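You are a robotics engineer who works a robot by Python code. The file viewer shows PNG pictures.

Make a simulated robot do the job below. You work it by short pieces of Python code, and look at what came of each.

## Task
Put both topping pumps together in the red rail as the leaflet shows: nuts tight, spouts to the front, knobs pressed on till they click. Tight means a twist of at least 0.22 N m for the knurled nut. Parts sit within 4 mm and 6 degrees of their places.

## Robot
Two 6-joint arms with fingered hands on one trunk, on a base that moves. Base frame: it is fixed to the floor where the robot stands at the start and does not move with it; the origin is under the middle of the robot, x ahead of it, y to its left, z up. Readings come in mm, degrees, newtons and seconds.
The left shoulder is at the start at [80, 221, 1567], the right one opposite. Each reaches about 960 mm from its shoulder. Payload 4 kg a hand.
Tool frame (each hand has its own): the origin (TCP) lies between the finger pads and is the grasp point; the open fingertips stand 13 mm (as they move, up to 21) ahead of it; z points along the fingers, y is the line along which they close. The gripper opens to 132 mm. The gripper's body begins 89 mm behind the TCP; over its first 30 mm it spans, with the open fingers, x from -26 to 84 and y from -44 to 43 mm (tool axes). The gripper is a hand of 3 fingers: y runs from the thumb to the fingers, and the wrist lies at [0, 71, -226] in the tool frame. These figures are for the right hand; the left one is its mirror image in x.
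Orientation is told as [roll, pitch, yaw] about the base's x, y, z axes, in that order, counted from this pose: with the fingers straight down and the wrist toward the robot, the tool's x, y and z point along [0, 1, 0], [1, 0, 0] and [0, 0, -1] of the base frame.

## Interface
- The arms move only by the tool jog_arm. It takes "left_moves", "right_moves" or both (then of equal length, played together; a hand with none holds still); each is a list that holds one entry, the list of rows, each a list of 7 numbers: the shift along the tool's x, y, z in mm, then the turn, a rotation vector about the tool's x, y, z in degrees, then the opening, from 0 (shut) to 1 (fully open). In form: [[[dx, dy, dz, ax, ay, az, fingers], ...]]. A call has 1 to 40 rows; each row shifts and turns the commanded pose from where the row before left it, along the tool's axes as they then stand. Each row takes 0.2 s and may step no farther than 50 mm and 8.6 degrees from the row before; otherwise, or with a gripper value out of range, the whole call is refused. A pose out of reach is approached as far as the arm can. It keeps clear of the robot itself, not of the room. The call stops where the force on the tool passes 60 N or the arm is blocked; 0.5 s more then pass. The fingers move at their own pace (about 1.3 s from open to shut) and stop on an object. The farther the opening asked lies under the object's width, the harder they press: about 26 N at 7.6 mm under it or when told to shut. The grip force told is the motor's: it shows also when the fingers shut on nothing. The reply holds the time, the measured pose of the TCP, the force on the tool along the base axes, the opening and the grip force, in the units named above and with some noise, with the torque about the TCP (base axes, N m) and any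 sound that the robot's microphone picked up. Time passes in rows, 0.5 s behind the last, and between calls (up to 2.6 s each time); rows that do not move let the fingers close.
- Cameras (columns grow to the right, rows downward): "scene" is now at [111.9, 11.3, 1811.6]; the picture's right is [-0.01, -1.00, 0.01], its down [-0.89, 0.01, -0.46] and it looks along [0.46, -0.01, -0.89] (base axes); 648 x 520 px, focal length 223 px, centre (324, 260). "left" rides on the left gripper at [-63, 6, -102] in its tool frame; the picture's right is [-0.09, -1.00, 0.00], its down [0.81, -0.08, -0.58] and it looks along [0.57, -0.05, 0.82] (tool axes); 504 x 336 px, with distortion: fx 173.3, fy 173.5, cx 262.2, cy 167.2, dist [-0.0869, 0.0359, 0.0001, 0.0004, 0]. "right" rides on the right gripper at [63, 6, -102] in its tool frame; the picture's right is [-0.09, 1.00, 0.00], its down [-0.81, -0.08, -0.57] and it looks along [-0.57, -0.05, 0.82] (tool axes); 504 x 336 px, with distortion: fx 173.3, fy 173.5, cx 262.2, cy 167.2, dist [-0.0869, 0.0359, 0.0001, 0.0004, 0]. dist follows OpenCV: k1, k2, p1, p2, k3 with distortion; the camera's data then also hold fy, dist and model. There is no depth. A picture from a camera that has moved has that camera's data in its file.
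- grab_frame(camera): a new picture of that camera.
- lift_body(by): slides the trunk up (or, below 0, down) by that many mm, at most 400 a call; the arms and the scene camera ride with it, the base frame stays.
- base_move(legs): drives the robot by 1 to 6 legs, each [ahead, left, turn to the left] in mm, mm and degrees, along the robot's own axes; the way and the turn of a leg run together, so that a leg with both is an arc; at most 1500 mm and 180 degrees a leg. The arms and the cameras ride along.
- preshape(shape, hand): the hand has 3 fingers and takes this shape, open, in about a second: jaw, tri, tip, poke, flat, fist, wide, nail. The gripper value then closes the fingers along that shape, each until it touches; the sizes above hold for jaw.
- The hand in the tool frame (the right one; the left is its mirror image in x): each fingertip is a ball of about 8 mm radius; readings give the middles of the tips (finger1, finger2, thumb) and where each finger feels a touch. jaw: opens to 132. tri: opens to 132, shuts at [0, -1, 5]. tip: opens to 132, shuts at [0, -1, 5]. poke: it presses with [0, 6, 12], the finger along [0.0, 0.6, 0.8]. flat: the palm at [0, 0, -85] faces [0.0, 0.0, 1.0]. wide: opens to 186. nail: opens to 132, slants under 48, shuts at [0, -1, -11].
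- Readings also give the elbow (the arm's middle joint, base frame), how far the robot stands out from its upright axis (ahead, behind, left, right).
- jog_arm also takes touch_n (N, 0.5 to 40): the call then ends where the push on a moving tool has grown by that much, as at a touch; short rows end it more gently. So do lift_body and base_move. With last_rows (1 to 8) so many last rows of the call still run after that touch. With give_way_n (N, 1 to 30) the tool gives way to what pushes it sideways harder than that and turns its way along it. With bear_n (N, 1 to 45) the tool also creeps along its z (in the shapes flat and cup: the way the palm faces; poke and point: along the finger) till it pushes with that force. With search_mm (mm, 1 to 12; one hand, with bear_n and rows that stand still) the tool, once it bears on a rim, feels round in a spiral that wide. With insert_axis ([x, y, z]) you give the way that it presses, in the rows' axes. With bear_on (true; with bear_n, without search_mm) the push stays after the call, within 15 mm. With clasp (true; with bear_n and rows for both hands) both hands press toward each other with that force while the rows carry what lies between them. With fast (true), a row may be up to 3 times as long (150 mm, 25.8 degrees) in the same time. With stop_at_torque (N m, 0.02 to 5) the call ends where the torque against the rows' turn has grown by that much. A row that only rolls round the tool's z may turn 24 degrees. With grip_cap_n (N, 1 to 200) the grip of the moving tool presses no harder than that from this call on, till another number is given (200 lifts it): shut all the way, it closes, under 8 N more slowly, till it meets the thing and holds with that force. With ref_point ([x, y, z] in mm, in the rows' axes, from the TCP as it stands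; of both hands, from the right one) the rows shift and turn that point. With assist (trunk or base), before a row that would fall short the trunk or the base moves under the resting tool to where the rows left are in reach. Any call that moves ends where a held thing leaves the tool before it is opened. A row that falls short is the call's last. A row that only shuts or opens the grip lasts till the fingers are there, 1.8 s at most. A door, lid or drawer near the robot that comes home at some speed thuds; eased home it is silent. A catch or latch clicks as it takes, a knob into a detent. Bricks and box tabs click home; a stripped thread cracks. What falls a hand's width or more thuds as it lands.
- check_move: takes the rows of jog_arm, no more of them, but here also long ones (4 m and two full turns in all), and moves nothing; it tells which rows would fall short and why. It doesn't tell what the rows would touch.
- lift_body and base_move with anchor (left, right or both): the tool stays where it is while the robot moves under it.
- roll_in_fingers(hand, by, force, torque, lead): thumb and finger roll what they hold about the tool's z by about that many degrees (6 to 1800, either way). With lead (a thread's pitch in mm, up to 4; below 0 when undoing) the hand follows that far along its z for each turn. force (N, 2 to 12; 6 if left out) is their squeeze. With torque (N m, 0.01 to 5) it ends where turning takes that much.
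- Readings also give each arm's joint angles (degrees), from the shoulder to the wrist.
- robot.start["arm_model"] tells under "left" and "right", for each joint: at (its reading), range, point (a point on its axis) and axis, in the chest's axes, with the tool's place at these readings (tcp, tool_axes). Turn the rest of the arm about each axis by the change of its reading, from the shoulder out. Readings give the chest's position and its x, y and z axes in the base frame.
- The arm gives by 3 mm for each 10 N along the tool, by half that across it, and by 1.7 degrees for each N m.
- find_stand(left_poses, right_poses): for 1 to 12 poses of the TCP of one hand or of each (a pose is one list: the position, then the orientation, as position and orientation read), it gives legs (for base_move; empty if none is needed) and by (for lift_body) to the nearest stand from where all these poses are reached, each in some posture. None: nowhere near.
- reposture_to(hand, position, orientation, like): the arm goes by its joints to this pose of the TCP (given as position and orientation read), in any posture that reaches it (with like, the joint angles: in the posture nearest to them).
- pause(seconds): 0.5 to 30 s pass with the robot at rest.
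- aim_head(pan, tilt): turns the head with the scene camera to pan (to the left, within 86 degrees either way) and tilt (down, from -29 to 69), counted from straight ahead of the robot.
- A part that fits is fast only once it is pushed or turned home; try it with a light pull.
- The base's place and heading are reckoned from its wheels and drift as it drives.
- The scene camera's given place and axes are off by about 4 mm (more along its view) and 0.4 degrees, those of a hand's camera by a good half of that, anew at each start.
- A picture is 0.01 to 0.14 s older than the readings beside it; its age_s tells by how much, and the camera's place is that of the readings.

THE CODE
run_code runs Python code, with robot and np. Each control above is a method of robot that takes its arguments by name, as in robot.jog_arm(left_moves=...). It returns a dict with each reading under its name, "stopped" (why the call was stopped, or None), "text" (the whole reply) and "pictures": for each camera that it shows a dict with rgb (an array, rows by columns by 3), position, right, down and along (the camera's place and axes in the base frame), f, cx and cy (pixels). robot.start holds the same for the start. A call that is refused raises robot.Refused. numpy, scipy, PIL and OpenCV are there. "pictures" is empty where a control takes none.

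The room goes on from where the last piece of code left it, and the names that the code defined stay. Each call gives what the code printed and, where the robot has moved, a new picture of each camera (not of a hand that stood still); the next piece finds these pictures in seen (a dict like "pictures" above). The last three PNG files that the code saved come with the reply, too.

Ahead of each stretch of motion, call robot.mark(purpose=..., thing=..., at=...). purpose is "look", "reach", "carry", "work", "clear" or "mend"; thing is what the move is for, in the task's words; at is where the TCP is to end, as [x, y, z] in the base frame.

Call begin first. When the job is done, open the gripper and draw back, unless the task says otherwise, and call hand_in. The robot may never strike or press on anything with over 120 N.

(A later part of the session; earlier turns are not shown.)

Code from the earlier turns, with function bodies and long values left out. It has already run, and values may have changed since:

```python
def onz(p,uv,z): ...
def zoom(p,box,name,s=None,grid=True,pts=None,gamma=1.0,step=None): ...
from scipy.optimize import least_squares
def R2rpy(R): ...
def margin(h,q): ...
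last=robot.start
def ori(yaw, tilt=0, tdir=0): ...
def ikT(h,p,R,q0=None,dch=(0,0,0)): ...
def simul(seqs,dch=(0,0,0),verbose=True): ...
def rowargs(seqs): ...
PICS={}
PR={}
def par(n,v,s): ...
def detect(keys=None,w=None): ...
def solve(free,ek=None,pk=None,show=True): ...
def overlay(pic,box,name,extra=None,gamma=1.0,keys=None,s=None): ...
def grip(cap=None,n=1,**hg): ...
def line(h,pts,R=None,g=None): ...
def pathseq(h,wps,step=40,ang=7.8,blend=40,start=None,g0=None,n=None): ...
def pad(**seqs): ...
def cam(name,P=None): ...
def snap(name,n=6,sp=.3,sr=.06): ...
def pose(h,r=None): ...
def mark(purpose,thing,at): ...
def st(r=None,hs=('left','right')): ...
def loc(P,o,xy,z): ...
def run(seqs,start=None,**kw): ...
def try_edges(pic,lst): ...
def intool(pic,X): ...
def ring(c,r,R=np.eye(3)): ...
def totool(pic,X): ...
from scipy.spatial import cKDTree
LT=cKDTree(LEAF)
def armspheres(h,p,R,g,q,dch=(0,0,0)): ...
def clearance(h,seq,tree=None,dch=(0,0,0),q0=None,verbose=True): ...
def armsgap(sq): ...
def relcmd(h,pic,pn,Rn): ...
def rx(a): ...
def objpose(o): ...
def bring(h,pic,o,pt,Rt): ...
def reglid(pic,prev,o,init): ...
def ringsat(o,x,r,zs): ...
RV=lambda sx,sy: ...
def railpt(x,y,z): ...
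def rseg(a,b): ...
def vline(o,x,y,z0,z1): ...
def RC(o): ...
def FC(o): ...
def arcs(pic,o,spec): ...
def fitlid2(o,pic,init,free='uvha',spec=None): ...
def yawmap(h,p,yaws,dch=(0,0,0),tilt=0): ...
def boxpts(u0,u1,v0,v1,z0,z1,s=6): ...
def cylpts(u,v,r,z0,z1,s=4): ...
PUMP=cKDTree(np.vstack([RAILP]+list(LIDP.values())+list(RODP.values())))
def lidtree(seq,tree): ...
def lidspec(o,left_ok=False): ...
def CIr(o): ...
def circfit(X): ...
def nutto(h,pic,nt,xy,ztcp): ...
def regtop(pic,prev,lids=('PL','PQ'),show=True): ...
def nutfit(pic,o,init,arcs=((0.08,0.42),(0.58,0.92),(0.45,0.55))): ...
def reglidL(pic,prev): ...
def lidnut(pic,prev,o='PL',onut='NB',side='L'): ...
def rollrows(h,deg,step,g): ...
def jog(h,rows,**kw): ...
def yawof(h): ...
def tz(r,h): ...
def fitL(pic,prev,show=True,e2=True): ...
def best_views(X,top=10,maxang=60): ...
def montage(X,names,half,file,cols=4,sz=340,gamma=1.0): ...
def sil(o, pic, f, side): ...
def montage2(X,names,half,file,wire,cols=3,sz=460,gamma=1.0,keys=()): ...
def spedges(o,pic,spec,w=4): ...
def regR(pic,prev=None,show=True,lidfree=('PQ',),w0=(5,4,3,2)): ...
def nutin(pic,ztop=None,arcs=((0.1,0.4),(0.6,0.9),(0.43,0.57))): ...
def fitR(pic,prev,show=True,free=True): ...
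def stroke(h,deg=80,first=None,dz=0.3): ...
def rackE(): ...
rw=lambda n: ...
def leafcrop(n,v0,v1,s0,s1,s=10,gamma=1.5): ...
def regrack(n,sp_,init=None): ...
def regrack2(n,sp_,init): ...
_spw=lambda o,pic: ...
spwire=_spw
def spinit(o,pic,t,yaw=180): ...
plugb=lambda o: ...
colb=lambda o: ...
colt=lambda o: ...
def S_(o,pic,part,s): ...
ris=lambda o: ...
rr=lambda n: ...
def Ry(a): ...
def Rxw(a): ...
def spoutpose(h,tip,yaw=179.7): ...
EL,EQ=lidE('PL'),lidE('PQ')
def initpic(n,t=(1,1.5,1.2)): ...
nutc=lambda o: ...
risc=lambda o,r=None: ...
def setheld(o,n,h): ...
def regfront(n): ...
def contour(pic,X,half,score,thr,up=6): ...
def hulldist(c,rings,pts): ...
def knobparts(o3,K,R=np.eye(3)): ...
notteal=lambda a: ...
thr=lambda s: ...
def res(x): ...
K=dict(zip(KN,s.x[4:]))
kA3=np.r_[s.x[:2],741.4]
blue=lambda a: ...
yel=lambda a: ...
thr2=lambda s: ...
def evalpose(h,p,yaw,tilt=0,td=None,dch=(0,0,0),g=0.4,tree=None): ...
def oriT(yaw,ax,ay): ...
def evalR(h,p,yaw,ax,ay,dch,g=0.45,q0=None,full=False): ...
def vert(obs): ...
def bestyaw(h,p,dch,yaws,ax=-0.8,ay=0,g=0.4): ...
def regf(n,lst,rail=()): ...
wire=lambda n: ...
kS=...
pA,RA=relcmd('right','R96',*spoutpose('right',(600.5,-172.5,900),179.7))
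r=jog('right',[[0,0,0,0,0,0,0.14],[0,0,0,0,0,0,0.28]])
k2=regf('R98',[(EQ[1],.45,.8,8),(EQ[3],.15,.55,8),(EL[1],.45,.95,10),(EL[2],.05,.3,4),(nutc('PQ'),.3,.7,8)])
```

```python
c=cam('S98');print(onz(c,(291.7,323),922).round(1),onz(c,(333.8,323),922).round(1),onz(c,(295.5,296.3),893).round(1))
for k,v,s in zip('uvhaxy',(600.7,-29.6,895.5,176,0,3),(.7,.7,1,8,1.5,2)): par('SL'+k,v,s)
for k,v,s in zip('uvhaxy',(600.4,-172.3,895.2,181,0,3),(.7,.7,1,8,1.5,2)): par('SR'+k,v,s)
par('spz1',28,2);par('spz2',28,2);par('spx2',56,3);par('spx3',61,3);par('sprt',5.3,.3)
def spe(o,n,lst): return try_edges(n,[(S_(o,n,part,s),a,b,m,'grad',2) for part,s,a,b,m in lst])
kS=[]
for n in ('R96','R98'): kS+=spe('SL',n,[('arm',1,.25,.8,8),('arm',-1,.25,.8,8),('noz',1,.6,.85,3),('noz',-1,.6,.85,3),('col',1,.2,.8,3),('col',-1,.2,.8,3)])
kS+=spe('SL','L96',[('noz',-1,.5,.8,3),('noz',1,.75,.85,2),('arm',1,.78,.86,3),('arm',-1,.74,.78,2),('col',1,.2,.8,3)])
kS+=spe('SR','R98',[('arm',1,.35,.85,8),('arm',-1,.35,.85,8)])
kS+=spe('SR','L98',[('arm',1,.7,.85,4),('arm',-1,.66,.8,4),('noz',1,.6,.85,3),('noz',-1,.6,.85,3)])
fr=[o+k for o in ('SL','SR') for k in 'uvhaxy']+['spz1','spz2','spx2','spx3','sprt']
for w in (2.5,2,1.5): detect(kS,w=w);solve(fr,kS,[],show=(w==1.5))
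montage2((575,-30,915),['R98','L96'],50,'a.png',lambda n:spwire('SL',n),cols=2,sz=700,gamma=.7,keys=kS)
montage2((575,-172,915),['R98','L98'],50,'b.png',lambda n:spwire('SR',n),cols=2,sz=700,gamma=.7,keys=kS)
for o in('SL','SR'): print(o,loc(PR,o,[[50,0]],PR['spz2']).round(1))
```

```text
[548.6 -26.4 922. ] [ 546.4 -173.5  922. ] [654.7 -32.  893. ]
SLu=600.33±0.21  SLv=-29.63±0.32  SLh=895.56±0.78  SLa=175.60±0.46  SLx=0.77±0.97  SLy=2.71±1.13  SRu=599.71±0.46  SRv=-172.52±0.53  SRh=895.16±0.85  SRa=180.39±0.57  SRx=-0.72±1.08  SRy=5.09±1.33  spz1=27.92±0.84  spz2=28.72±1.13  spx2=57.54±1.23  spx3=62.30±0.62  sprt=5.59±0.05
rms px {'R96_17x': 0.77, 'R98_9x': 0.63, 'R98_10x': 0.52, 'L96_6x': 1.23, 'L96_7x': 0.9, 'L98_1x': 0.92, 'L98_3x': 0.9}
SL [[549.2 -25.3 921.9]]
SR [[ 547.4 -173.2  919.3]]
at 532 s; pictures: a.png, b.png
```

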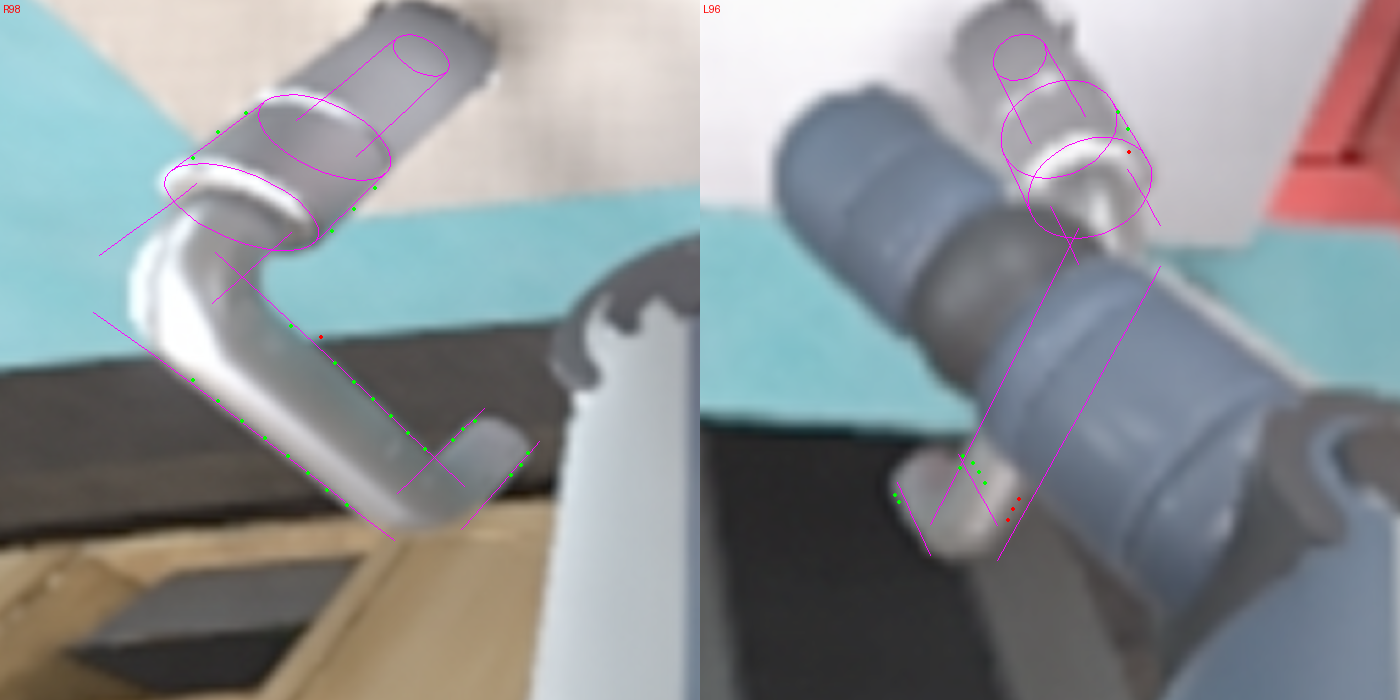

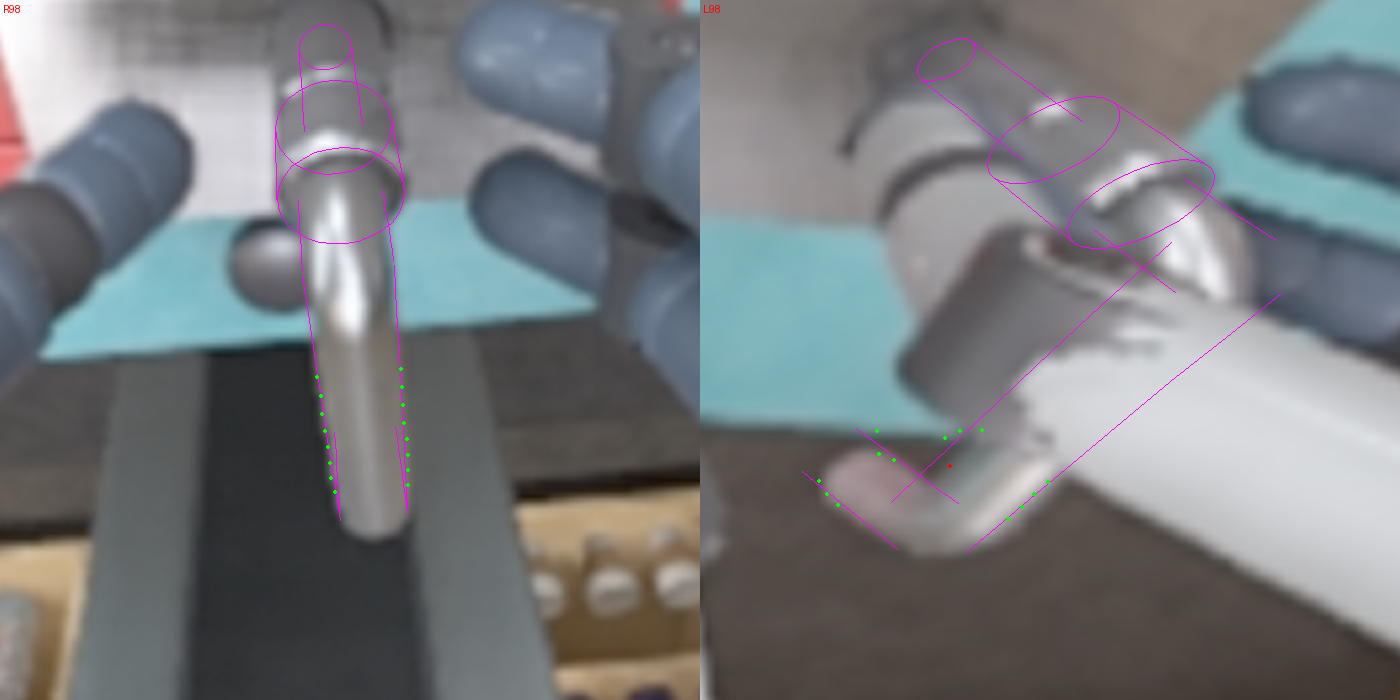

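```python
def tubepts(A,B,r):
    A,B=np.array(A,float),np.array(B,float);a=(B-A)/np.linalg.norm(B-A);n1=np.cross(a,[0,1,0.]);n1/=np.linalg.norm(n1);n2=np.cross(a,n1)
    return np.array([A+(B-A)*t+r*(np.cos(p)*n1+np.sin(p)*n2) for t in np.linspace(0,1,int(np.linalg.norm(B-A)/3)+2) for p in np.linspace(0,6.28,10)])
SPP=[]
for v in (-29.6,-172.5): SPP+=[tubepts((600,v,870),(600,v,926),8.5),tubepts((600,v,924),(538,v,922),5.7),tubepts((540,v,924),(537,v,898),5.7)]
NUTP=[np.vstack([ring((661,v,z),r) for z in (872,880,887,893) for r in (24.2,16,8)]) for v in (-30,-174.6)]
PUMP2=cKDTree(np.vstack([PUMP.data]+SPP+NUTP))
pl,Rl=pose('left');pr,Rr=pose('right')
RN=ori(100)
sL=pathseq('left',[((575,-25,960),RN,0.3),((561,-29,950),RN,0.3),((561,-29,926),RN,0.3)],step=14,blend=14)
for yk in (-40,-55,-70):
    sR=pathseq('right',[(pr+[0,0,52],None,0.28),((530,-185,965),ori(-70),0.45),((458,-153,925),ori(yk),0.48),((461,-152,825),ori(yk)@rx(-0.8),0.48),((461,-152,765),ori(yk)@rx(-0.8),0.48)],step=25,blend=22)
    sq=pad(left=sL,right=sR)
    print(yk);simul(sq);print(armsgap(sq));clearance('right',sq['right'][2:],PUMP2)
    print(robot.check_move(**rowargs(sq))['text'].split('left fingertips')[0][:300])
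clearance('left',sL,PUMP2)
```

```text
-40
left rows 17 min margin 6.7 at 0 [7, -16, 0, 125, 43, -108, 98] max err 0.0 end [-11, -28, 0, 128, 38, -85, 112]
right rows 17 min margin 13.7 at 8 [-44, -23, 0, 125, 41, -101, 96] max err 0.0 end [-47, -20, 0, 96, 39, -81, 79]
36.1
right leaflet clearance (7.8, [515.0, -183.0, 908.0], np.float64(12.0)) at row 9 margin 13.7
every row is in reach

-55
left rows 16 min margin 6.7 at 0 [7, -16, 0, 125, 43, -108, 98] max err 0.0 end [-11, -28, 0, 128, 38, -85, 112]
right rows 16 min margin 16.8 at 5 [-33, -23, 0, 130, 39, -97, 108] max err 0.0 end [-47, -22, 0, 97, 40, -71, 90]
32.4
right leaflet clearance (17.9, [482.0, -182.0, 956.0], np.float64(44.0)) at row 13 margin 16.8
every row is in reach

-70
left rows 16 min margin 6.7 at 0 [7, -16, 0, 125, 43, -108, 98] max err 0.0 end [-11, -28, 0, 128, 38, -85, 112]
right rows 16 min margin 16.3 at 5 [-34, -24, 0, 131, 38, -94, 111] max err 0.0 end [-49, -25, 0, 99, 39, -60, 103]
36.8
right leaflet clearance (13.1, [522.0, -135.0, 899.0], np.float64(22.0)) at row 11 margin 16.3
every row is in reach

left leaflet clearance (11.3, [544.0, -4.0, 921.0], np.float64(9.0)) at row 10 margin 6.7
at 532 s; pictures: scene
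```

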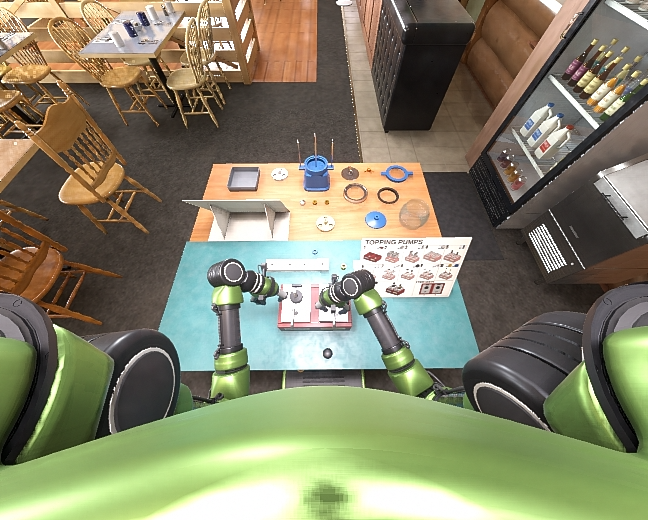

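```python
sL=pathseq('left',[((580,-25,960),RN,0.3),((567,-30,950),RN,0.3),((567,-30,926),RN,0.3)],step=12,blend=14)
yk=-62
sR=pathseq('right',[(pr+[0,0,52],None,0.28),((525,-182,965),ori(-72),0.42),((448,-153,935),ori(yk),0.48),((452,-152,860),ori(yk),0.48),((460,-152,820),ori(yk)@rx(-0.8),0.48)],step=25,blend=22)
sq=pad(left=sL,right=sR)
simul(sq);print(armsgap(sq));c1=clearance('right',sq['right'][2:],PUMP2);clearance('left',sL,PUMP2)
clearance('right',[((461,-152,z),ori(yk),0.48) for z in (810,790,765)],PUMP2)
t_=robot.check_move(**rowargs(sq))['text'];print(t_[:40])
if 'every row' in t_ and c1[0]>15:
    mark('mend','left spout',(567,-40,926))
    run(sq)
    snap('L99');snap('R99')
    zoom(PICS['L99'],(150,0,450,230),'a.png');zoom(PICS['R99'],(0,0,504,336),'b.png',s=3)
```

```text
left rows 14 min margin 6.6 at 0 [7, -16, 0, 125, 43, -108, 98] max err 0.0 end [-10, -27, 0, 127, 38, -85, 112]
right rows 14 min margin 15.5 at 5 [-35, -25, 0, 131, 38, -94, 112] max err 0.0 end [-48, -26, 0, 109, 38, -72, 102]
43.8
right leaflet clearance (23.5, [518.0, -126.0, 926.0], np.float64(22.0)) at row 11 margin 15.5
left leaflet clearance (10.3, [550.0, -5.0, 921.0], np.float64(9.0)) at row 11 margin 6.6
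right leaflet clearance (20.5, [519.0, -128.0, 896.0], np.float64(22.0)) at row 1 margin 39.9
every row is in reach
left fingertips at
left p [566.9 -28.5 924.2] rpy [  0.   -0.2 100.1] F [ 0.5 -0.6  0.5] T [-0.01 -0.03  0.01] w 38.9 gf 0.1 q [-14, -29, 0, 128, 36, -82, 114] touch None
right p [ 459.5 -152.1  818.9] rpy [  0.1  -0.4 -61.6] F [-0.5 -0.2  0.4] T [-0.01  0.03 -0.06] w 62.9 gf 0.1 q [-48, -28, 0, 110, 39, -71, 100] touch None
t 535.4 stopped None chest z 1480.6
at 535 s; pictures: scene, right, left, a.png, b.png
```

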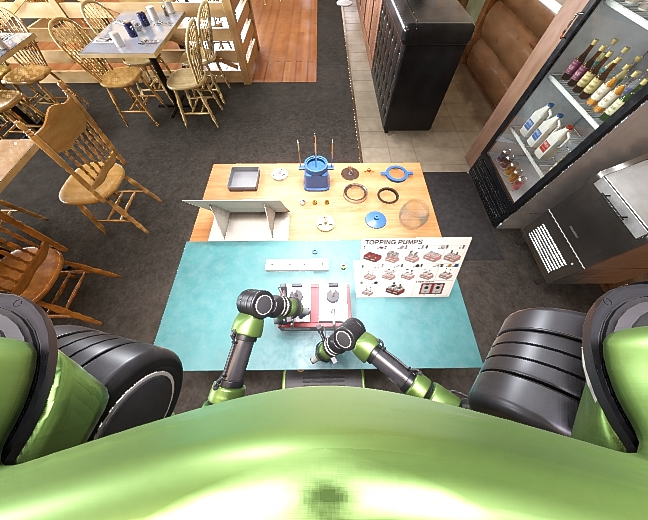

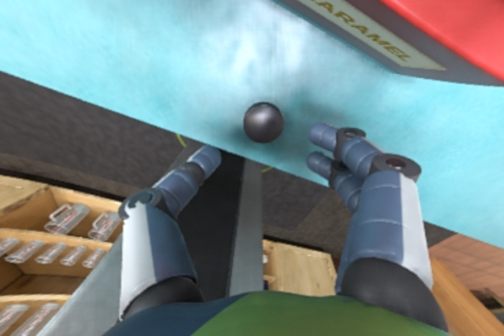

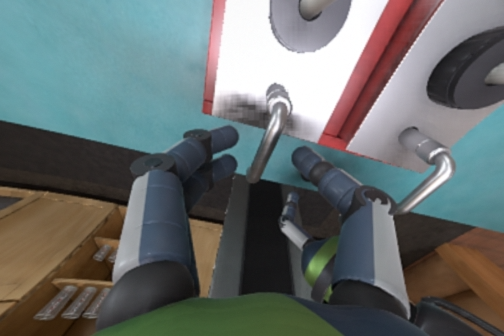

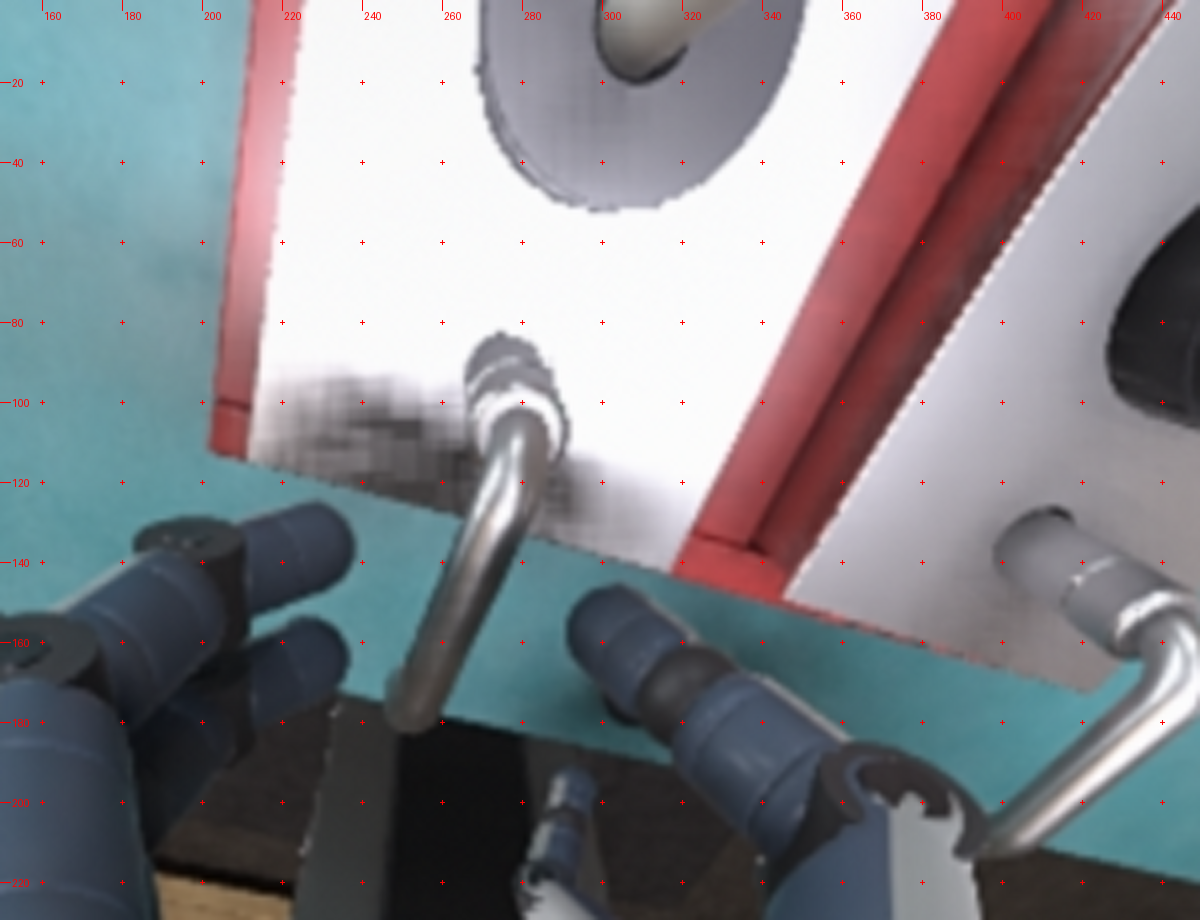

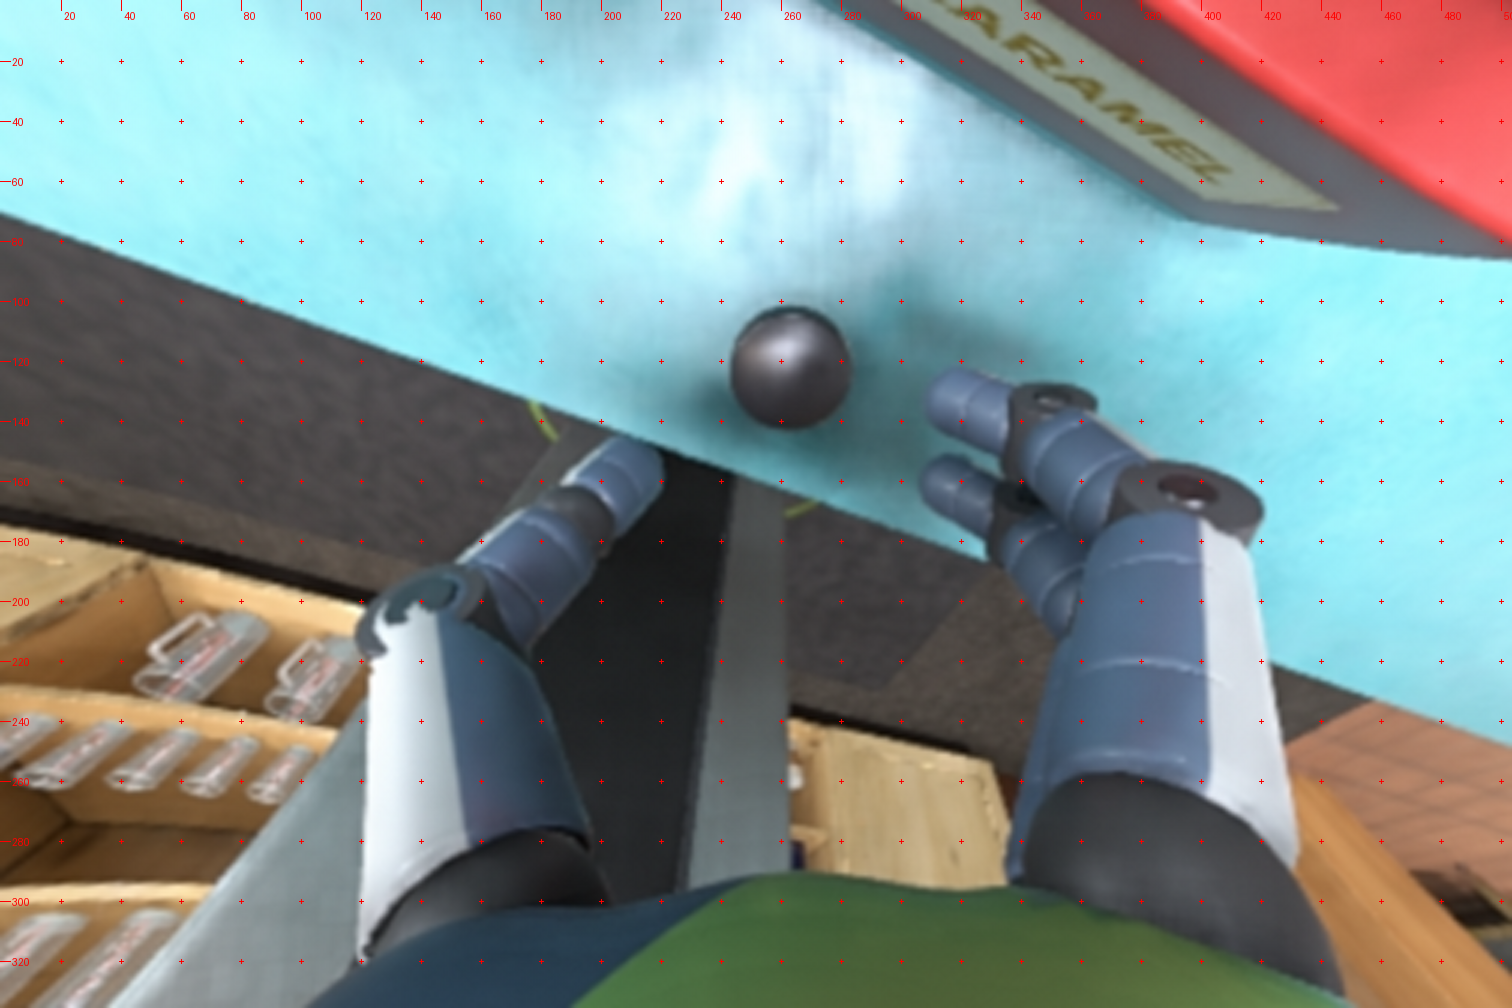

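```python
regtop('L99','L94')
def fitSL(n,prev):
    regtop(n,prev)
    k1=regf(n,[(EL[3],.03,.5,10),(EL[1],.5,.97,10),(EQ[3],.03,.5,10),(EL[2],.03,.3,5),(EL[2],.7,.97,5),(nutc('PL'),.9,1.2,8)])
    kS=spe('SL',n,[('arm',1,.35,.8,8),('arm',-1,.35,.8,8),('col',1,.2,.8,3),('col',-1,.2,.8,3)])
    for k,s in zip('uvhaxy',(.3,.5,.3,8,1,.3)): par('SL'+k,PR['SL'+k],s)
    for w in (5,3,2,1.5): detect(kS,w=w);solve(['SL'+k for k in 'uvax'],kS,[],show=(w==1.5))
    print(loc(PR,'SL',[[0,0],[48,0]],PR['spz2']).round(1))
    return k1+kS
ks=fitSL('L99','L94')
overlay('L99',(190,40,470,230),'a.png',keys=ks,extra=spwire('SR','L99'))
tips=np.array(last['left_fingertips']);print(tips,totool('L99',tips+[0.8,0.3,0]).round(1))
def fitknob(n,x0,zb=741.4,freez=False,R=np.eye(3)):
    pts=contour(n,np.r_[x0[:2],zb+20],34,notteal,thr)
    f=lambda x:np.min([hulldist(cam(n),pp,pts) for pp in knobparts((x[0],x[1],x[2] if freez else zb),K,R)],0)
    s=least_squares(f,[*x0[:2],zb],loss='cauchy',f_scale=.5);print(n,s.x.round(1),'rms',np.sqrt(np.mean(s.fun**2)).round(2));return s.x,pts
initpic('R99',(0,0,0))
x,pts=fitknob('R99',kA3);fitknob('R99',kA3,freez=True)
montage2(x+[0,0,18],['R99'],35,'b.png',lambda n:sum(knobparts(x,K),[]),cols=1,sz=700,gamma=.7)
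```

```text
rms px {'L99_3x': 0.63}
L99 [1.9, 1.86, 2.96, 0.01, -0.08, 0.06] [568.8 -26.5 927.1]
SLu=600.29±0.26  SLv=-30.03±0.24  SLa=174.36±0.54  SLx=0.97±0.74
rms px {'L99_9x': 1.02}
[[599.  -29.4 924.2]
 [551.3 -24.7 922. ]]
[[-12.9  26.9   5.8]
 [ 12.3  28.4   5.4]
 [ -0.6 -27.8   3.8]] [[575.9   2.4 921.5]
 [550.9  -0.5 921.9]
 [573.3 -53.6 923.2]]
R99 [ 460.8 -153.9  741.4] rms 0.61
R99 [ 461.9 -153.1  745.4] rms 0.43
at 535 s; pictures: a.png, b.png
```

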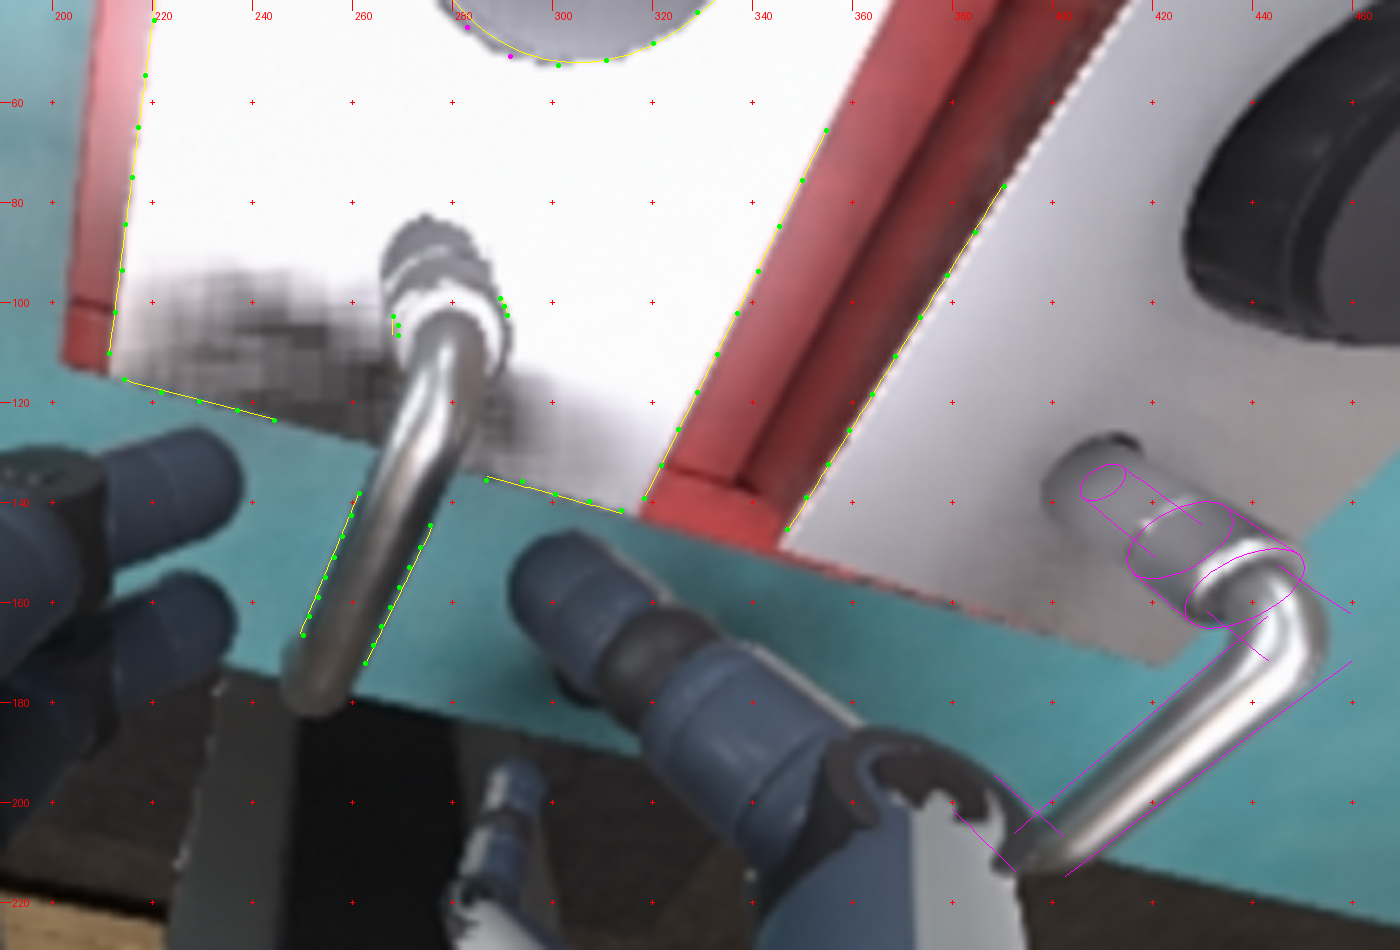

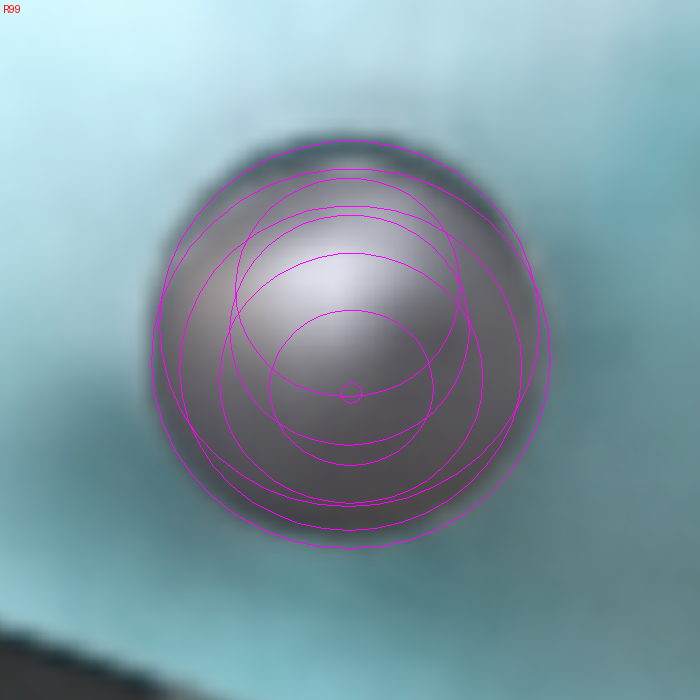

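```python
K['rh']=19.9
x,pts=fitknob('R99',kA3)
Rg=ori(-62)@rx(-0.8);pg=np.r_[x[:2],759]-Rg@np.array([-0.9,2.3,5.2])
pgR,RgR=relcmd('right','R99',pg,Rg);print(pgR.round(1))
pl,Rl=pose('left')
dv=[-4,-8,-10.5,-12,-13.3,-14.4,-15.2,-15.2,-15.2,-13,-9,-6]
sL=[(pl+[0,d,0],Rl,0.3) for d in dv]
sR=pathseq('right',[(pgR+[0,0,25],RgR,0.48),(pgR,RgR,0.48)],step=9,blend=10)
sq=pad(left=sL,right=sR);print(armsgap(sq))
mark('mend','left spout',pl+[0,-15,0])
run(sq)
snap('L100');snap('R100');PR['SLa']=179
ks=fitSL('L100','L99')
overlay('L100',(190,40,470,230),'a.png',keys=ks,extra=spwire('SR','L100'))
initpic('R100',(0,0,0));x,pts=fitknob('R100',x);print(intool('R100',x+[0,0,18.5]).round(1));x2,_=fitknob('R100',x,freez=True);print(intool('R100',x2+[0,0,18.5]).round(1))
overlay('R100',(190,90,340,220),'b.png',keys=[],extra=sum(knobparts(x,K),[])[:4],gamma=.7)
```

```text
R99 [ 460.6 -153.7  741.4] rms 0.42
[ 460.2 -151.2  764.2]
45.2
left p [567.3 -34.4 926.3] rpy [ -0.   -0.1 100. ] F [ 0.3 -0.3  0.1] T [ 0.    0.   -0.03] w 38.9 gf 0.1 q [-15, -28, 0, 128, 36, -81, 116] touch None
right p [ 462.2 -152.3  765.7] rpy [  0.2  -1.  -62.1] F [-0.5 -0.  -0.7] T [ 0.   -0.03  0.01] w 62.9 gf 0.0 q [-48, -25, 0, 99, 40, -64, 95] touch None
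t 538.1 stopped None chest z 1480.6

rms px {'L100_3x': 0.73, 'L100_4x': 0.55, 'L100_5x': 0.63}
L100 [1.32, 1.04, 0.27, -0.04, -0.07, 0.01] [568.5 -33.2 926.7]
SLu=600.34±0.27  SLv=-29.75±0.20  SLa=181.06±0.49  SLx=1.26±0.73
rms px {}
[[599.  -29.1 924.2]
 [551.  -30.  922. ]]
R100 [ 461.8 -154.8  741.4] rms 0.86
[[-1.5  1.9  5.8]]
R100 [ 462.1 -154.4  742.2] rms 0.77
[[-1.   1.7  5. ]]
at 538 s; pictures: scene, right, left, a.png, b.png
```

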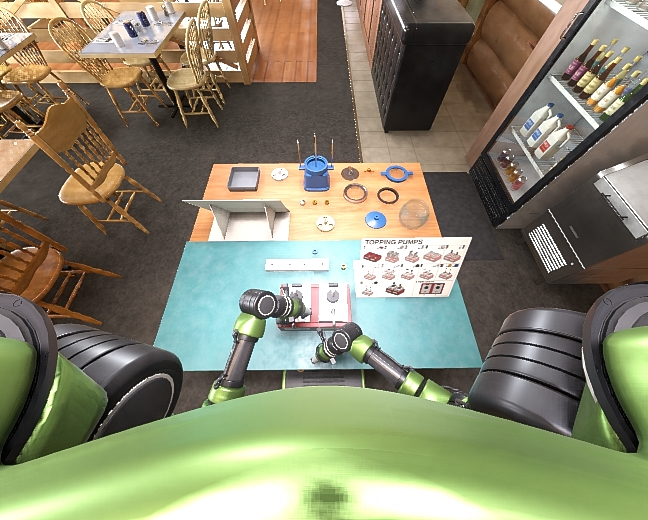

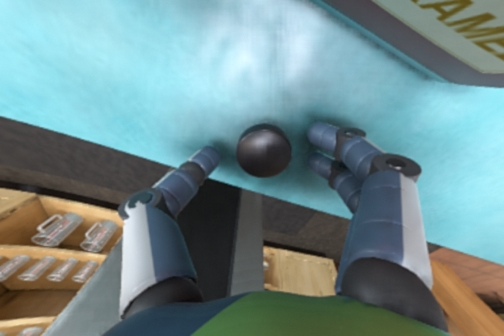

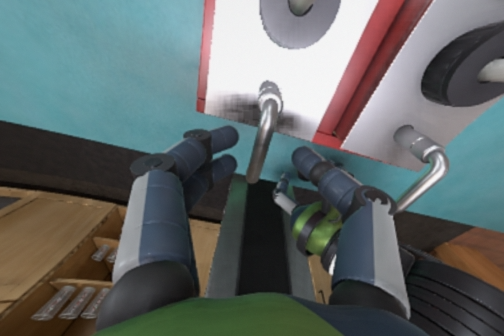

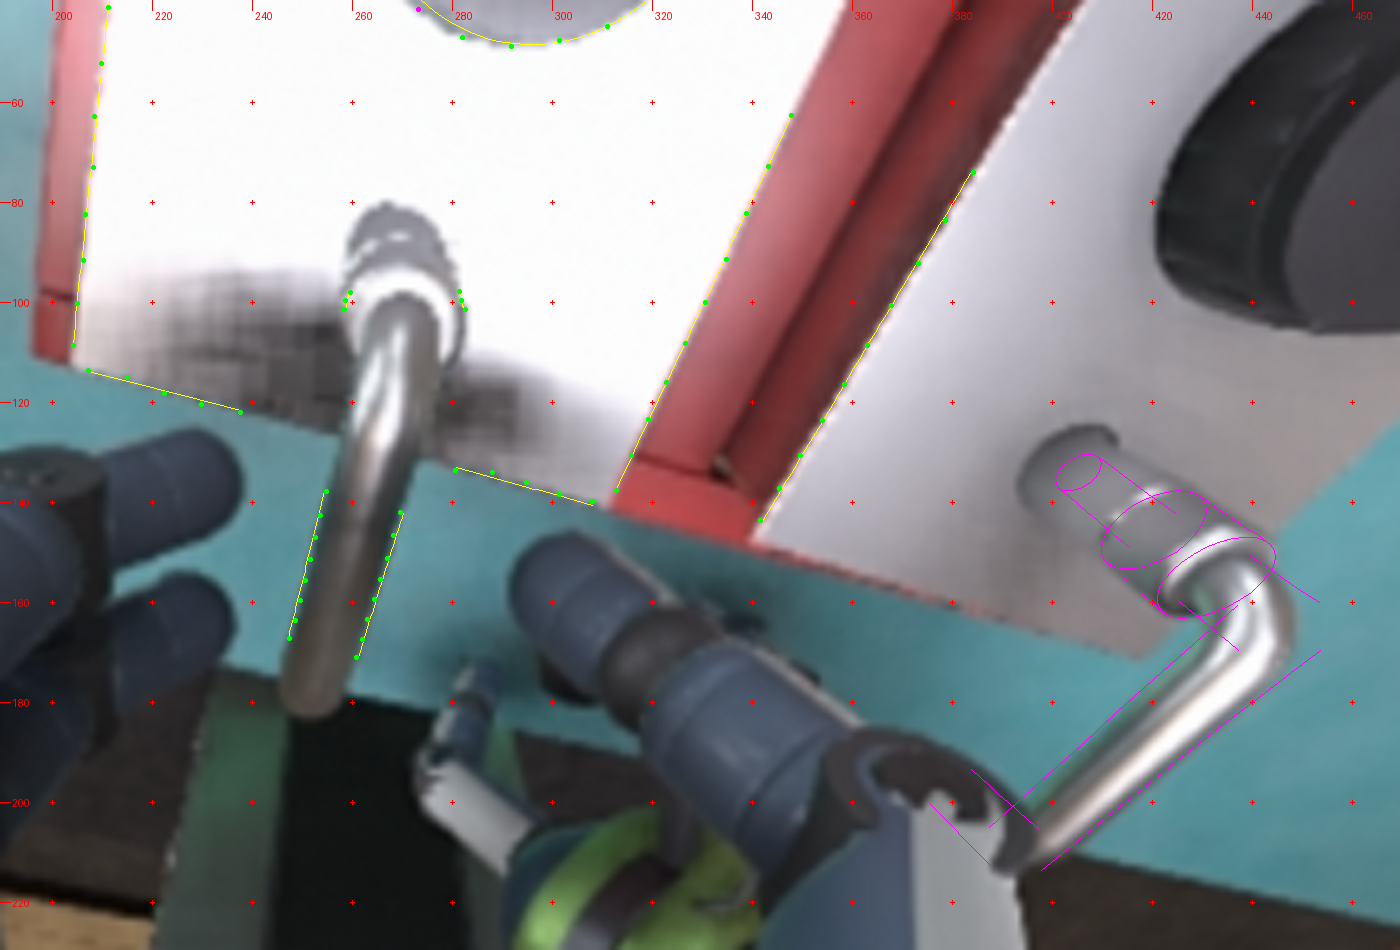

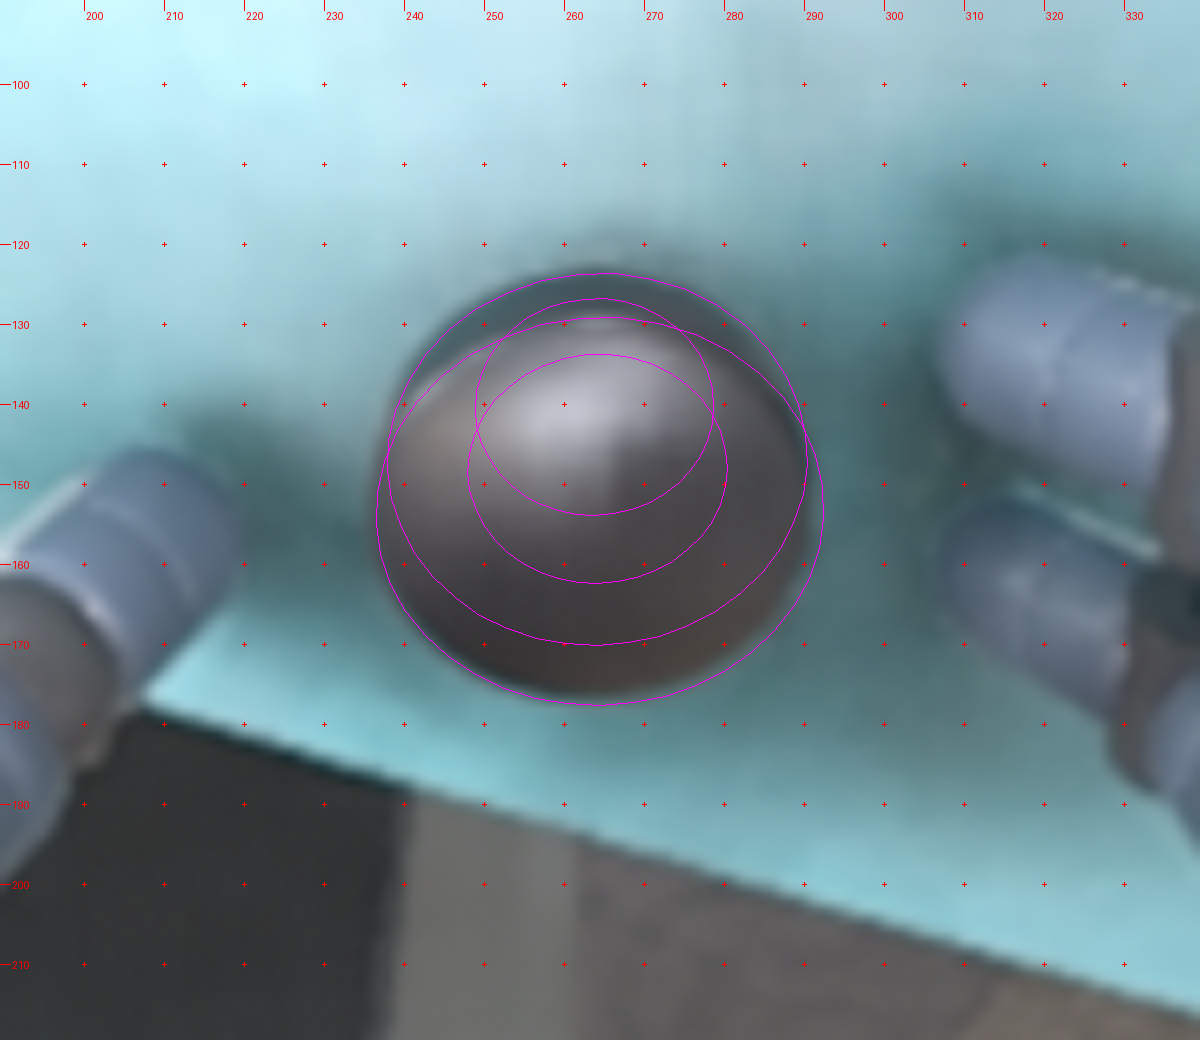

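```python
mark('reach','first knob',pose('right')[0])
grip(cap=12,right=0.0)
snap('R101');zoom(PICS['R101'],(190,90,340,220),'a.png',gamma=.7)
def simpath(h,wps,dch,q0,g=0.4,trees=(None,),step=30,pr=False):
    seq=pathseq(h,wps[1:],start=(np.array(wps[0][0],float),wps[0][1]),g0=g,step=step,blend=40)
    q=np.array(q0,float)
    for _ in range(3): q,e=ikT(h,np.array(wps[0][0],float),wps[0][1],q,dch)
    o=[]
    for p,R,gg in seq:
        q,e=ikT(h,p,R,q,dch);S=armspheres(h,p,R,gg,q,dch)
        o.append([margin(h,q),q[3]-e*2]+[((t or LT).query(S[:,:3])[0]-S[:,3]).min() for t in trees])
        if pr: print(p.round(),q.round().astype(int).tolist(),np.round(o[-1]))
    return np.array(o).min(0).round(),np.array(o).argmin(0),q.round().astype(int).tolist()
for dch in ((150,0,0),(150,-40,0),(150,-80,0),(155,-40,-15)):
  for yk,ax,ay in ((-35,-2,0),(-45,-3,-5)):
    w=[((661,-30,1000),ori(-70),.45),((790,-160,985),ori(-70),.45),((915,-190,930),ori(-65),.45),((950,-340,860),ori(-55),.45),((945,-490,825),oriT(yk-5,ax,ay),.45),((934,-519,800),oriT(yk,ax,ay),.45),((934,-519,765),oriT(yk,ax,ay),.45)]
    print(dch,yk,simpath('right',w,dch,[-60,-10,0,120,30,-90,120]))
  w=[((935,-98,755),ori(90),.3),((935,-98,830),ori(90),.3),((760,-50,975),ori(85),.3),((661,-30,975),ori(80),.3),((661,-30,905),ori(80),.3),((661,-30,975),ori(80),.3),((800,-170,960),ori(75),.3),((848,-235,850),ori(75),.3),((848,-235,760),ori(75),.3),((848,-235,850),ori(75),.3),((730,-190,975),ori(75),.3),((661,-174,975),ori(75),.3),((661,-174,910),ori(75),.3)]
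  print('   left',simpath('left',w,dch,[-20,20,0,60,40,-80,90],g=.3))
```

```text
right p [ 462.2 -152.3  765.8] rpy [  0.2  -1.  -62.1] F [ 0.1 -0.   0.1] T [-0.02  0.02  0.  ] w 31.3 gf 12.0 q [-48, -25, 0, 99, 40, -64, 95] touch [[8.9, 18.7, 6.0], [-8.3, 19.1, 6.0], [0.1, -17.6, 5.3]]
t 539.9 stopped None chest z 1480.6
right tips [[12.2, 24.0, 5.5], [-11.5, 23.6, 6.3], [0.3, -24.5, 3.9]]
(150, 0, 0) -35 (array([-2., 34., 16.]), array([19, 24, 24]), [22, 31, 0, 34, 8, -102, 12])
(150, 0, 0) -45 (array([ 0., 33., 19.]), array([18, 24, 24]), [21, 31, 0, 33, 11, -100, 25])
   left (array([11., 62., -4.]), array([16,  0, 33]), [-46, -19, 0, 120, 34, -79, 121])
(150, -40, 0) -35 (array([-1., 41., 14.]), array([20, 24, 24]), [18, 27, 0, 41, 11, -104, 17])
(150, -40, 0) -45 (array([ 1., 40., 18.]), array([19, 24, 24]), [16, 27, 0, 40, 13, -102, 29])
   left (array([ 6., 63., -4.]), array([12,  0, 33]), [-39, -24, 0, 123, 37, -82, 114])
(150, -80, 0) -35 (array([ 0., 45., 10.]), array([20, 24, 24]), [13, 24, 0, 45, 13, -105, 21])
(150, -80, 0) -45 (array([ 3., 44., 13.]), array([20, 24, 24]), [12, 25, 0, 44, 16, -103, 34])
   left (array([-1., 64., -4.]), array([12,  0, 33]), [-30, -27, 0, 125, 39, -86, 106])
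(155, -40, -15) -35 (array([-4., 49.,  5.]), array([20, 24, 24]), [18, 24, 0, 49, 11, -109, 18])
(155, -40, -15) -45 (array([-2., 48.,  8.]), array([20, 24, 24]), [17, 24, 0, 48, 13, -107, 30])
   left (array([ 4., 69., -4.]), array([12,  0, 33]), [-40, -24, 0, 126, 36, -83, 116])
at 540 s; pictures: scene, right, a.png
```

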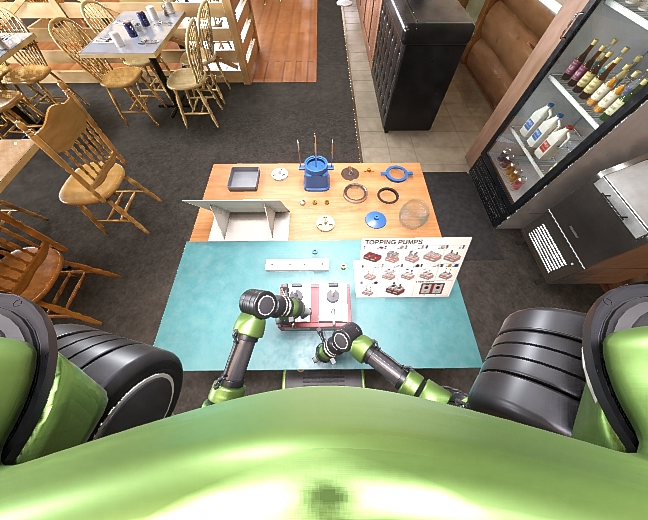

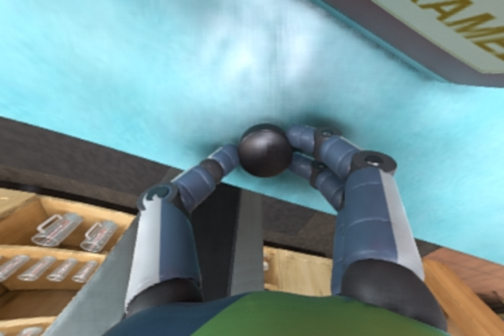

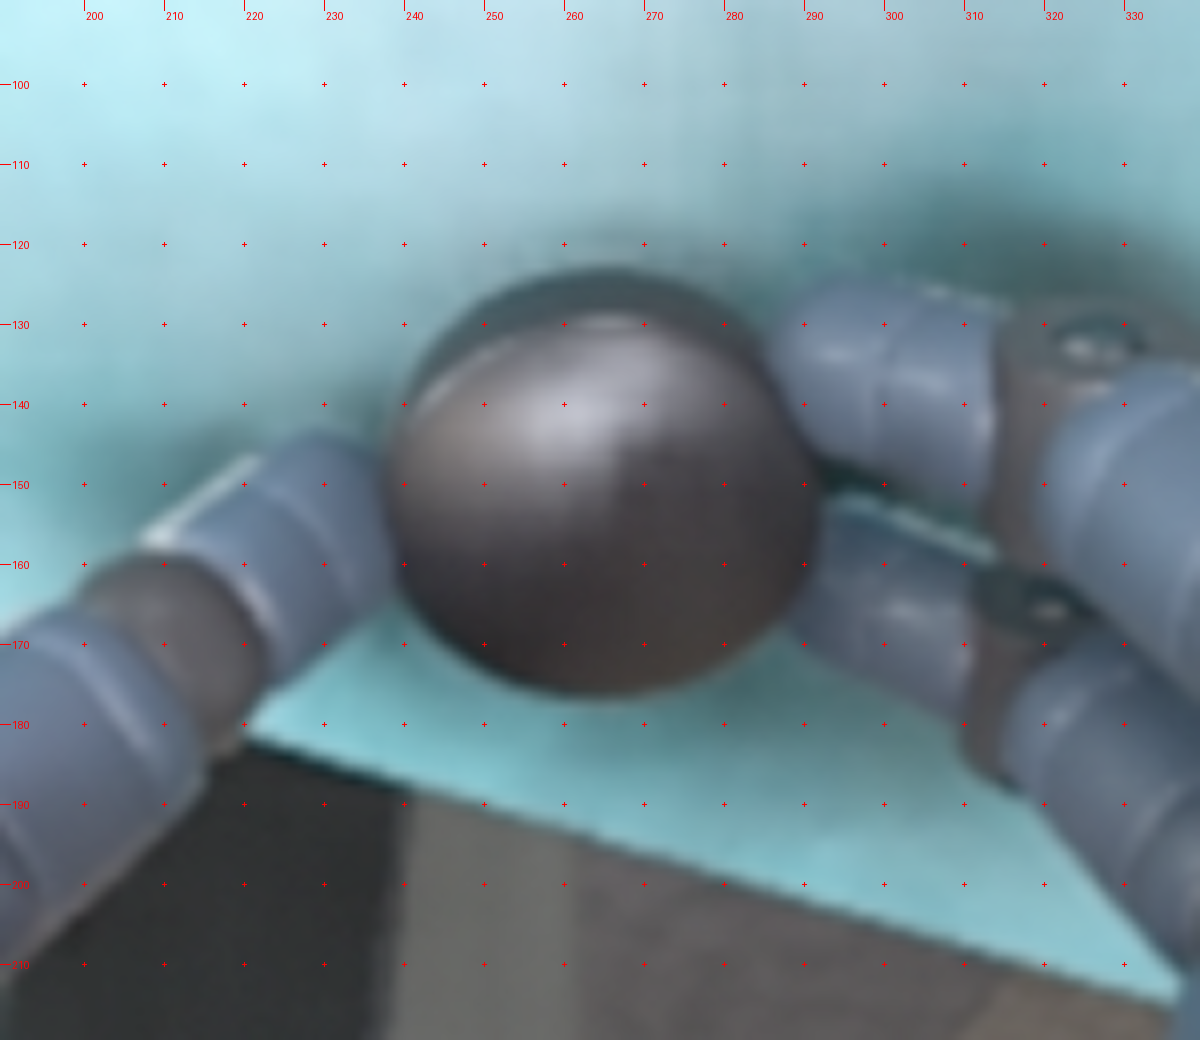

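```python
pl,Rl=pose('left');pr,Rr=pose('right')
sL=pathseq('left',[(pl+[0,0,48],None,0.3),((690,-45,982),ori(95),0.33),((785,-78,930),ori(90),0.36),((785,-78,880),ori(90),0.36)],step=26,blend=22)
sR=pathseq('right',[(pr+[-2,0,25],None,0),((452,-153,850),None,0),((455,-190,915),None,0),((500,-290,945),ori(-60)@rx(-0.8),0),((520,-330,945),ori(-60)@rx(-0.8),0)],step=24,blend=25)
sq=pad(left=sL,right=sR)
simul(sq);print(armsgap(sq));c1=clearance('right',sq['right'],PUMP2);c2=clearance('left',sq['left'][3:],PUMP2)
print(robot.check_move(**rowargs(sq))['text'][:200])
# clearance while the base drives
for s_ in (0,.5,1):
    d=np.array([150,-20,0])*s_
    print(s_,[ (clearance(h,[(sq[h][-1][0]+d,sq[h][-1][1],sq[h][-1][2])],t,dch=d,verbose=False)[0]) for h in sq for t in (LT,PUMP2)])
```

```text
left rows 15 min margin 14.0 at 1 [-12, -25, 0, 133, 37, -91, 117] max err 0.0 end [-11, 9, 0, 86, 40, -87, 102]
right rows 15 min margin -8.7 at 14 [7, -27, 0, 131, 37, -124, 69] max err 0.0 end [7, -27, 0, 131, 37, -124, 69]
66.8
right leaflet clearance (23.3, [516.0, -127.0, 908.0], np.float64(22.0)) at row 1 margin -8.7
left leaflet clearance (22.5, [678.0, -18.0, 973.0], np.float64(9.0)) at row 3 margin 15.6
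right hand would fall short: row 13, 14, 15 (row 13: joint 5 at its end (1 is at the shoulder); short by 18.0 mm and 0.0 degrees; the last pose is in reach with the trunk moved by 100.0 mm; with assis
0 [129.9, 47.9, 230.8, 118.3]
0.5 [127.5, 115.0, 165.7, 112.7]
1 [153.3, 119.4, 100.7, 120.0]
at 540 s; pictures: scene
```

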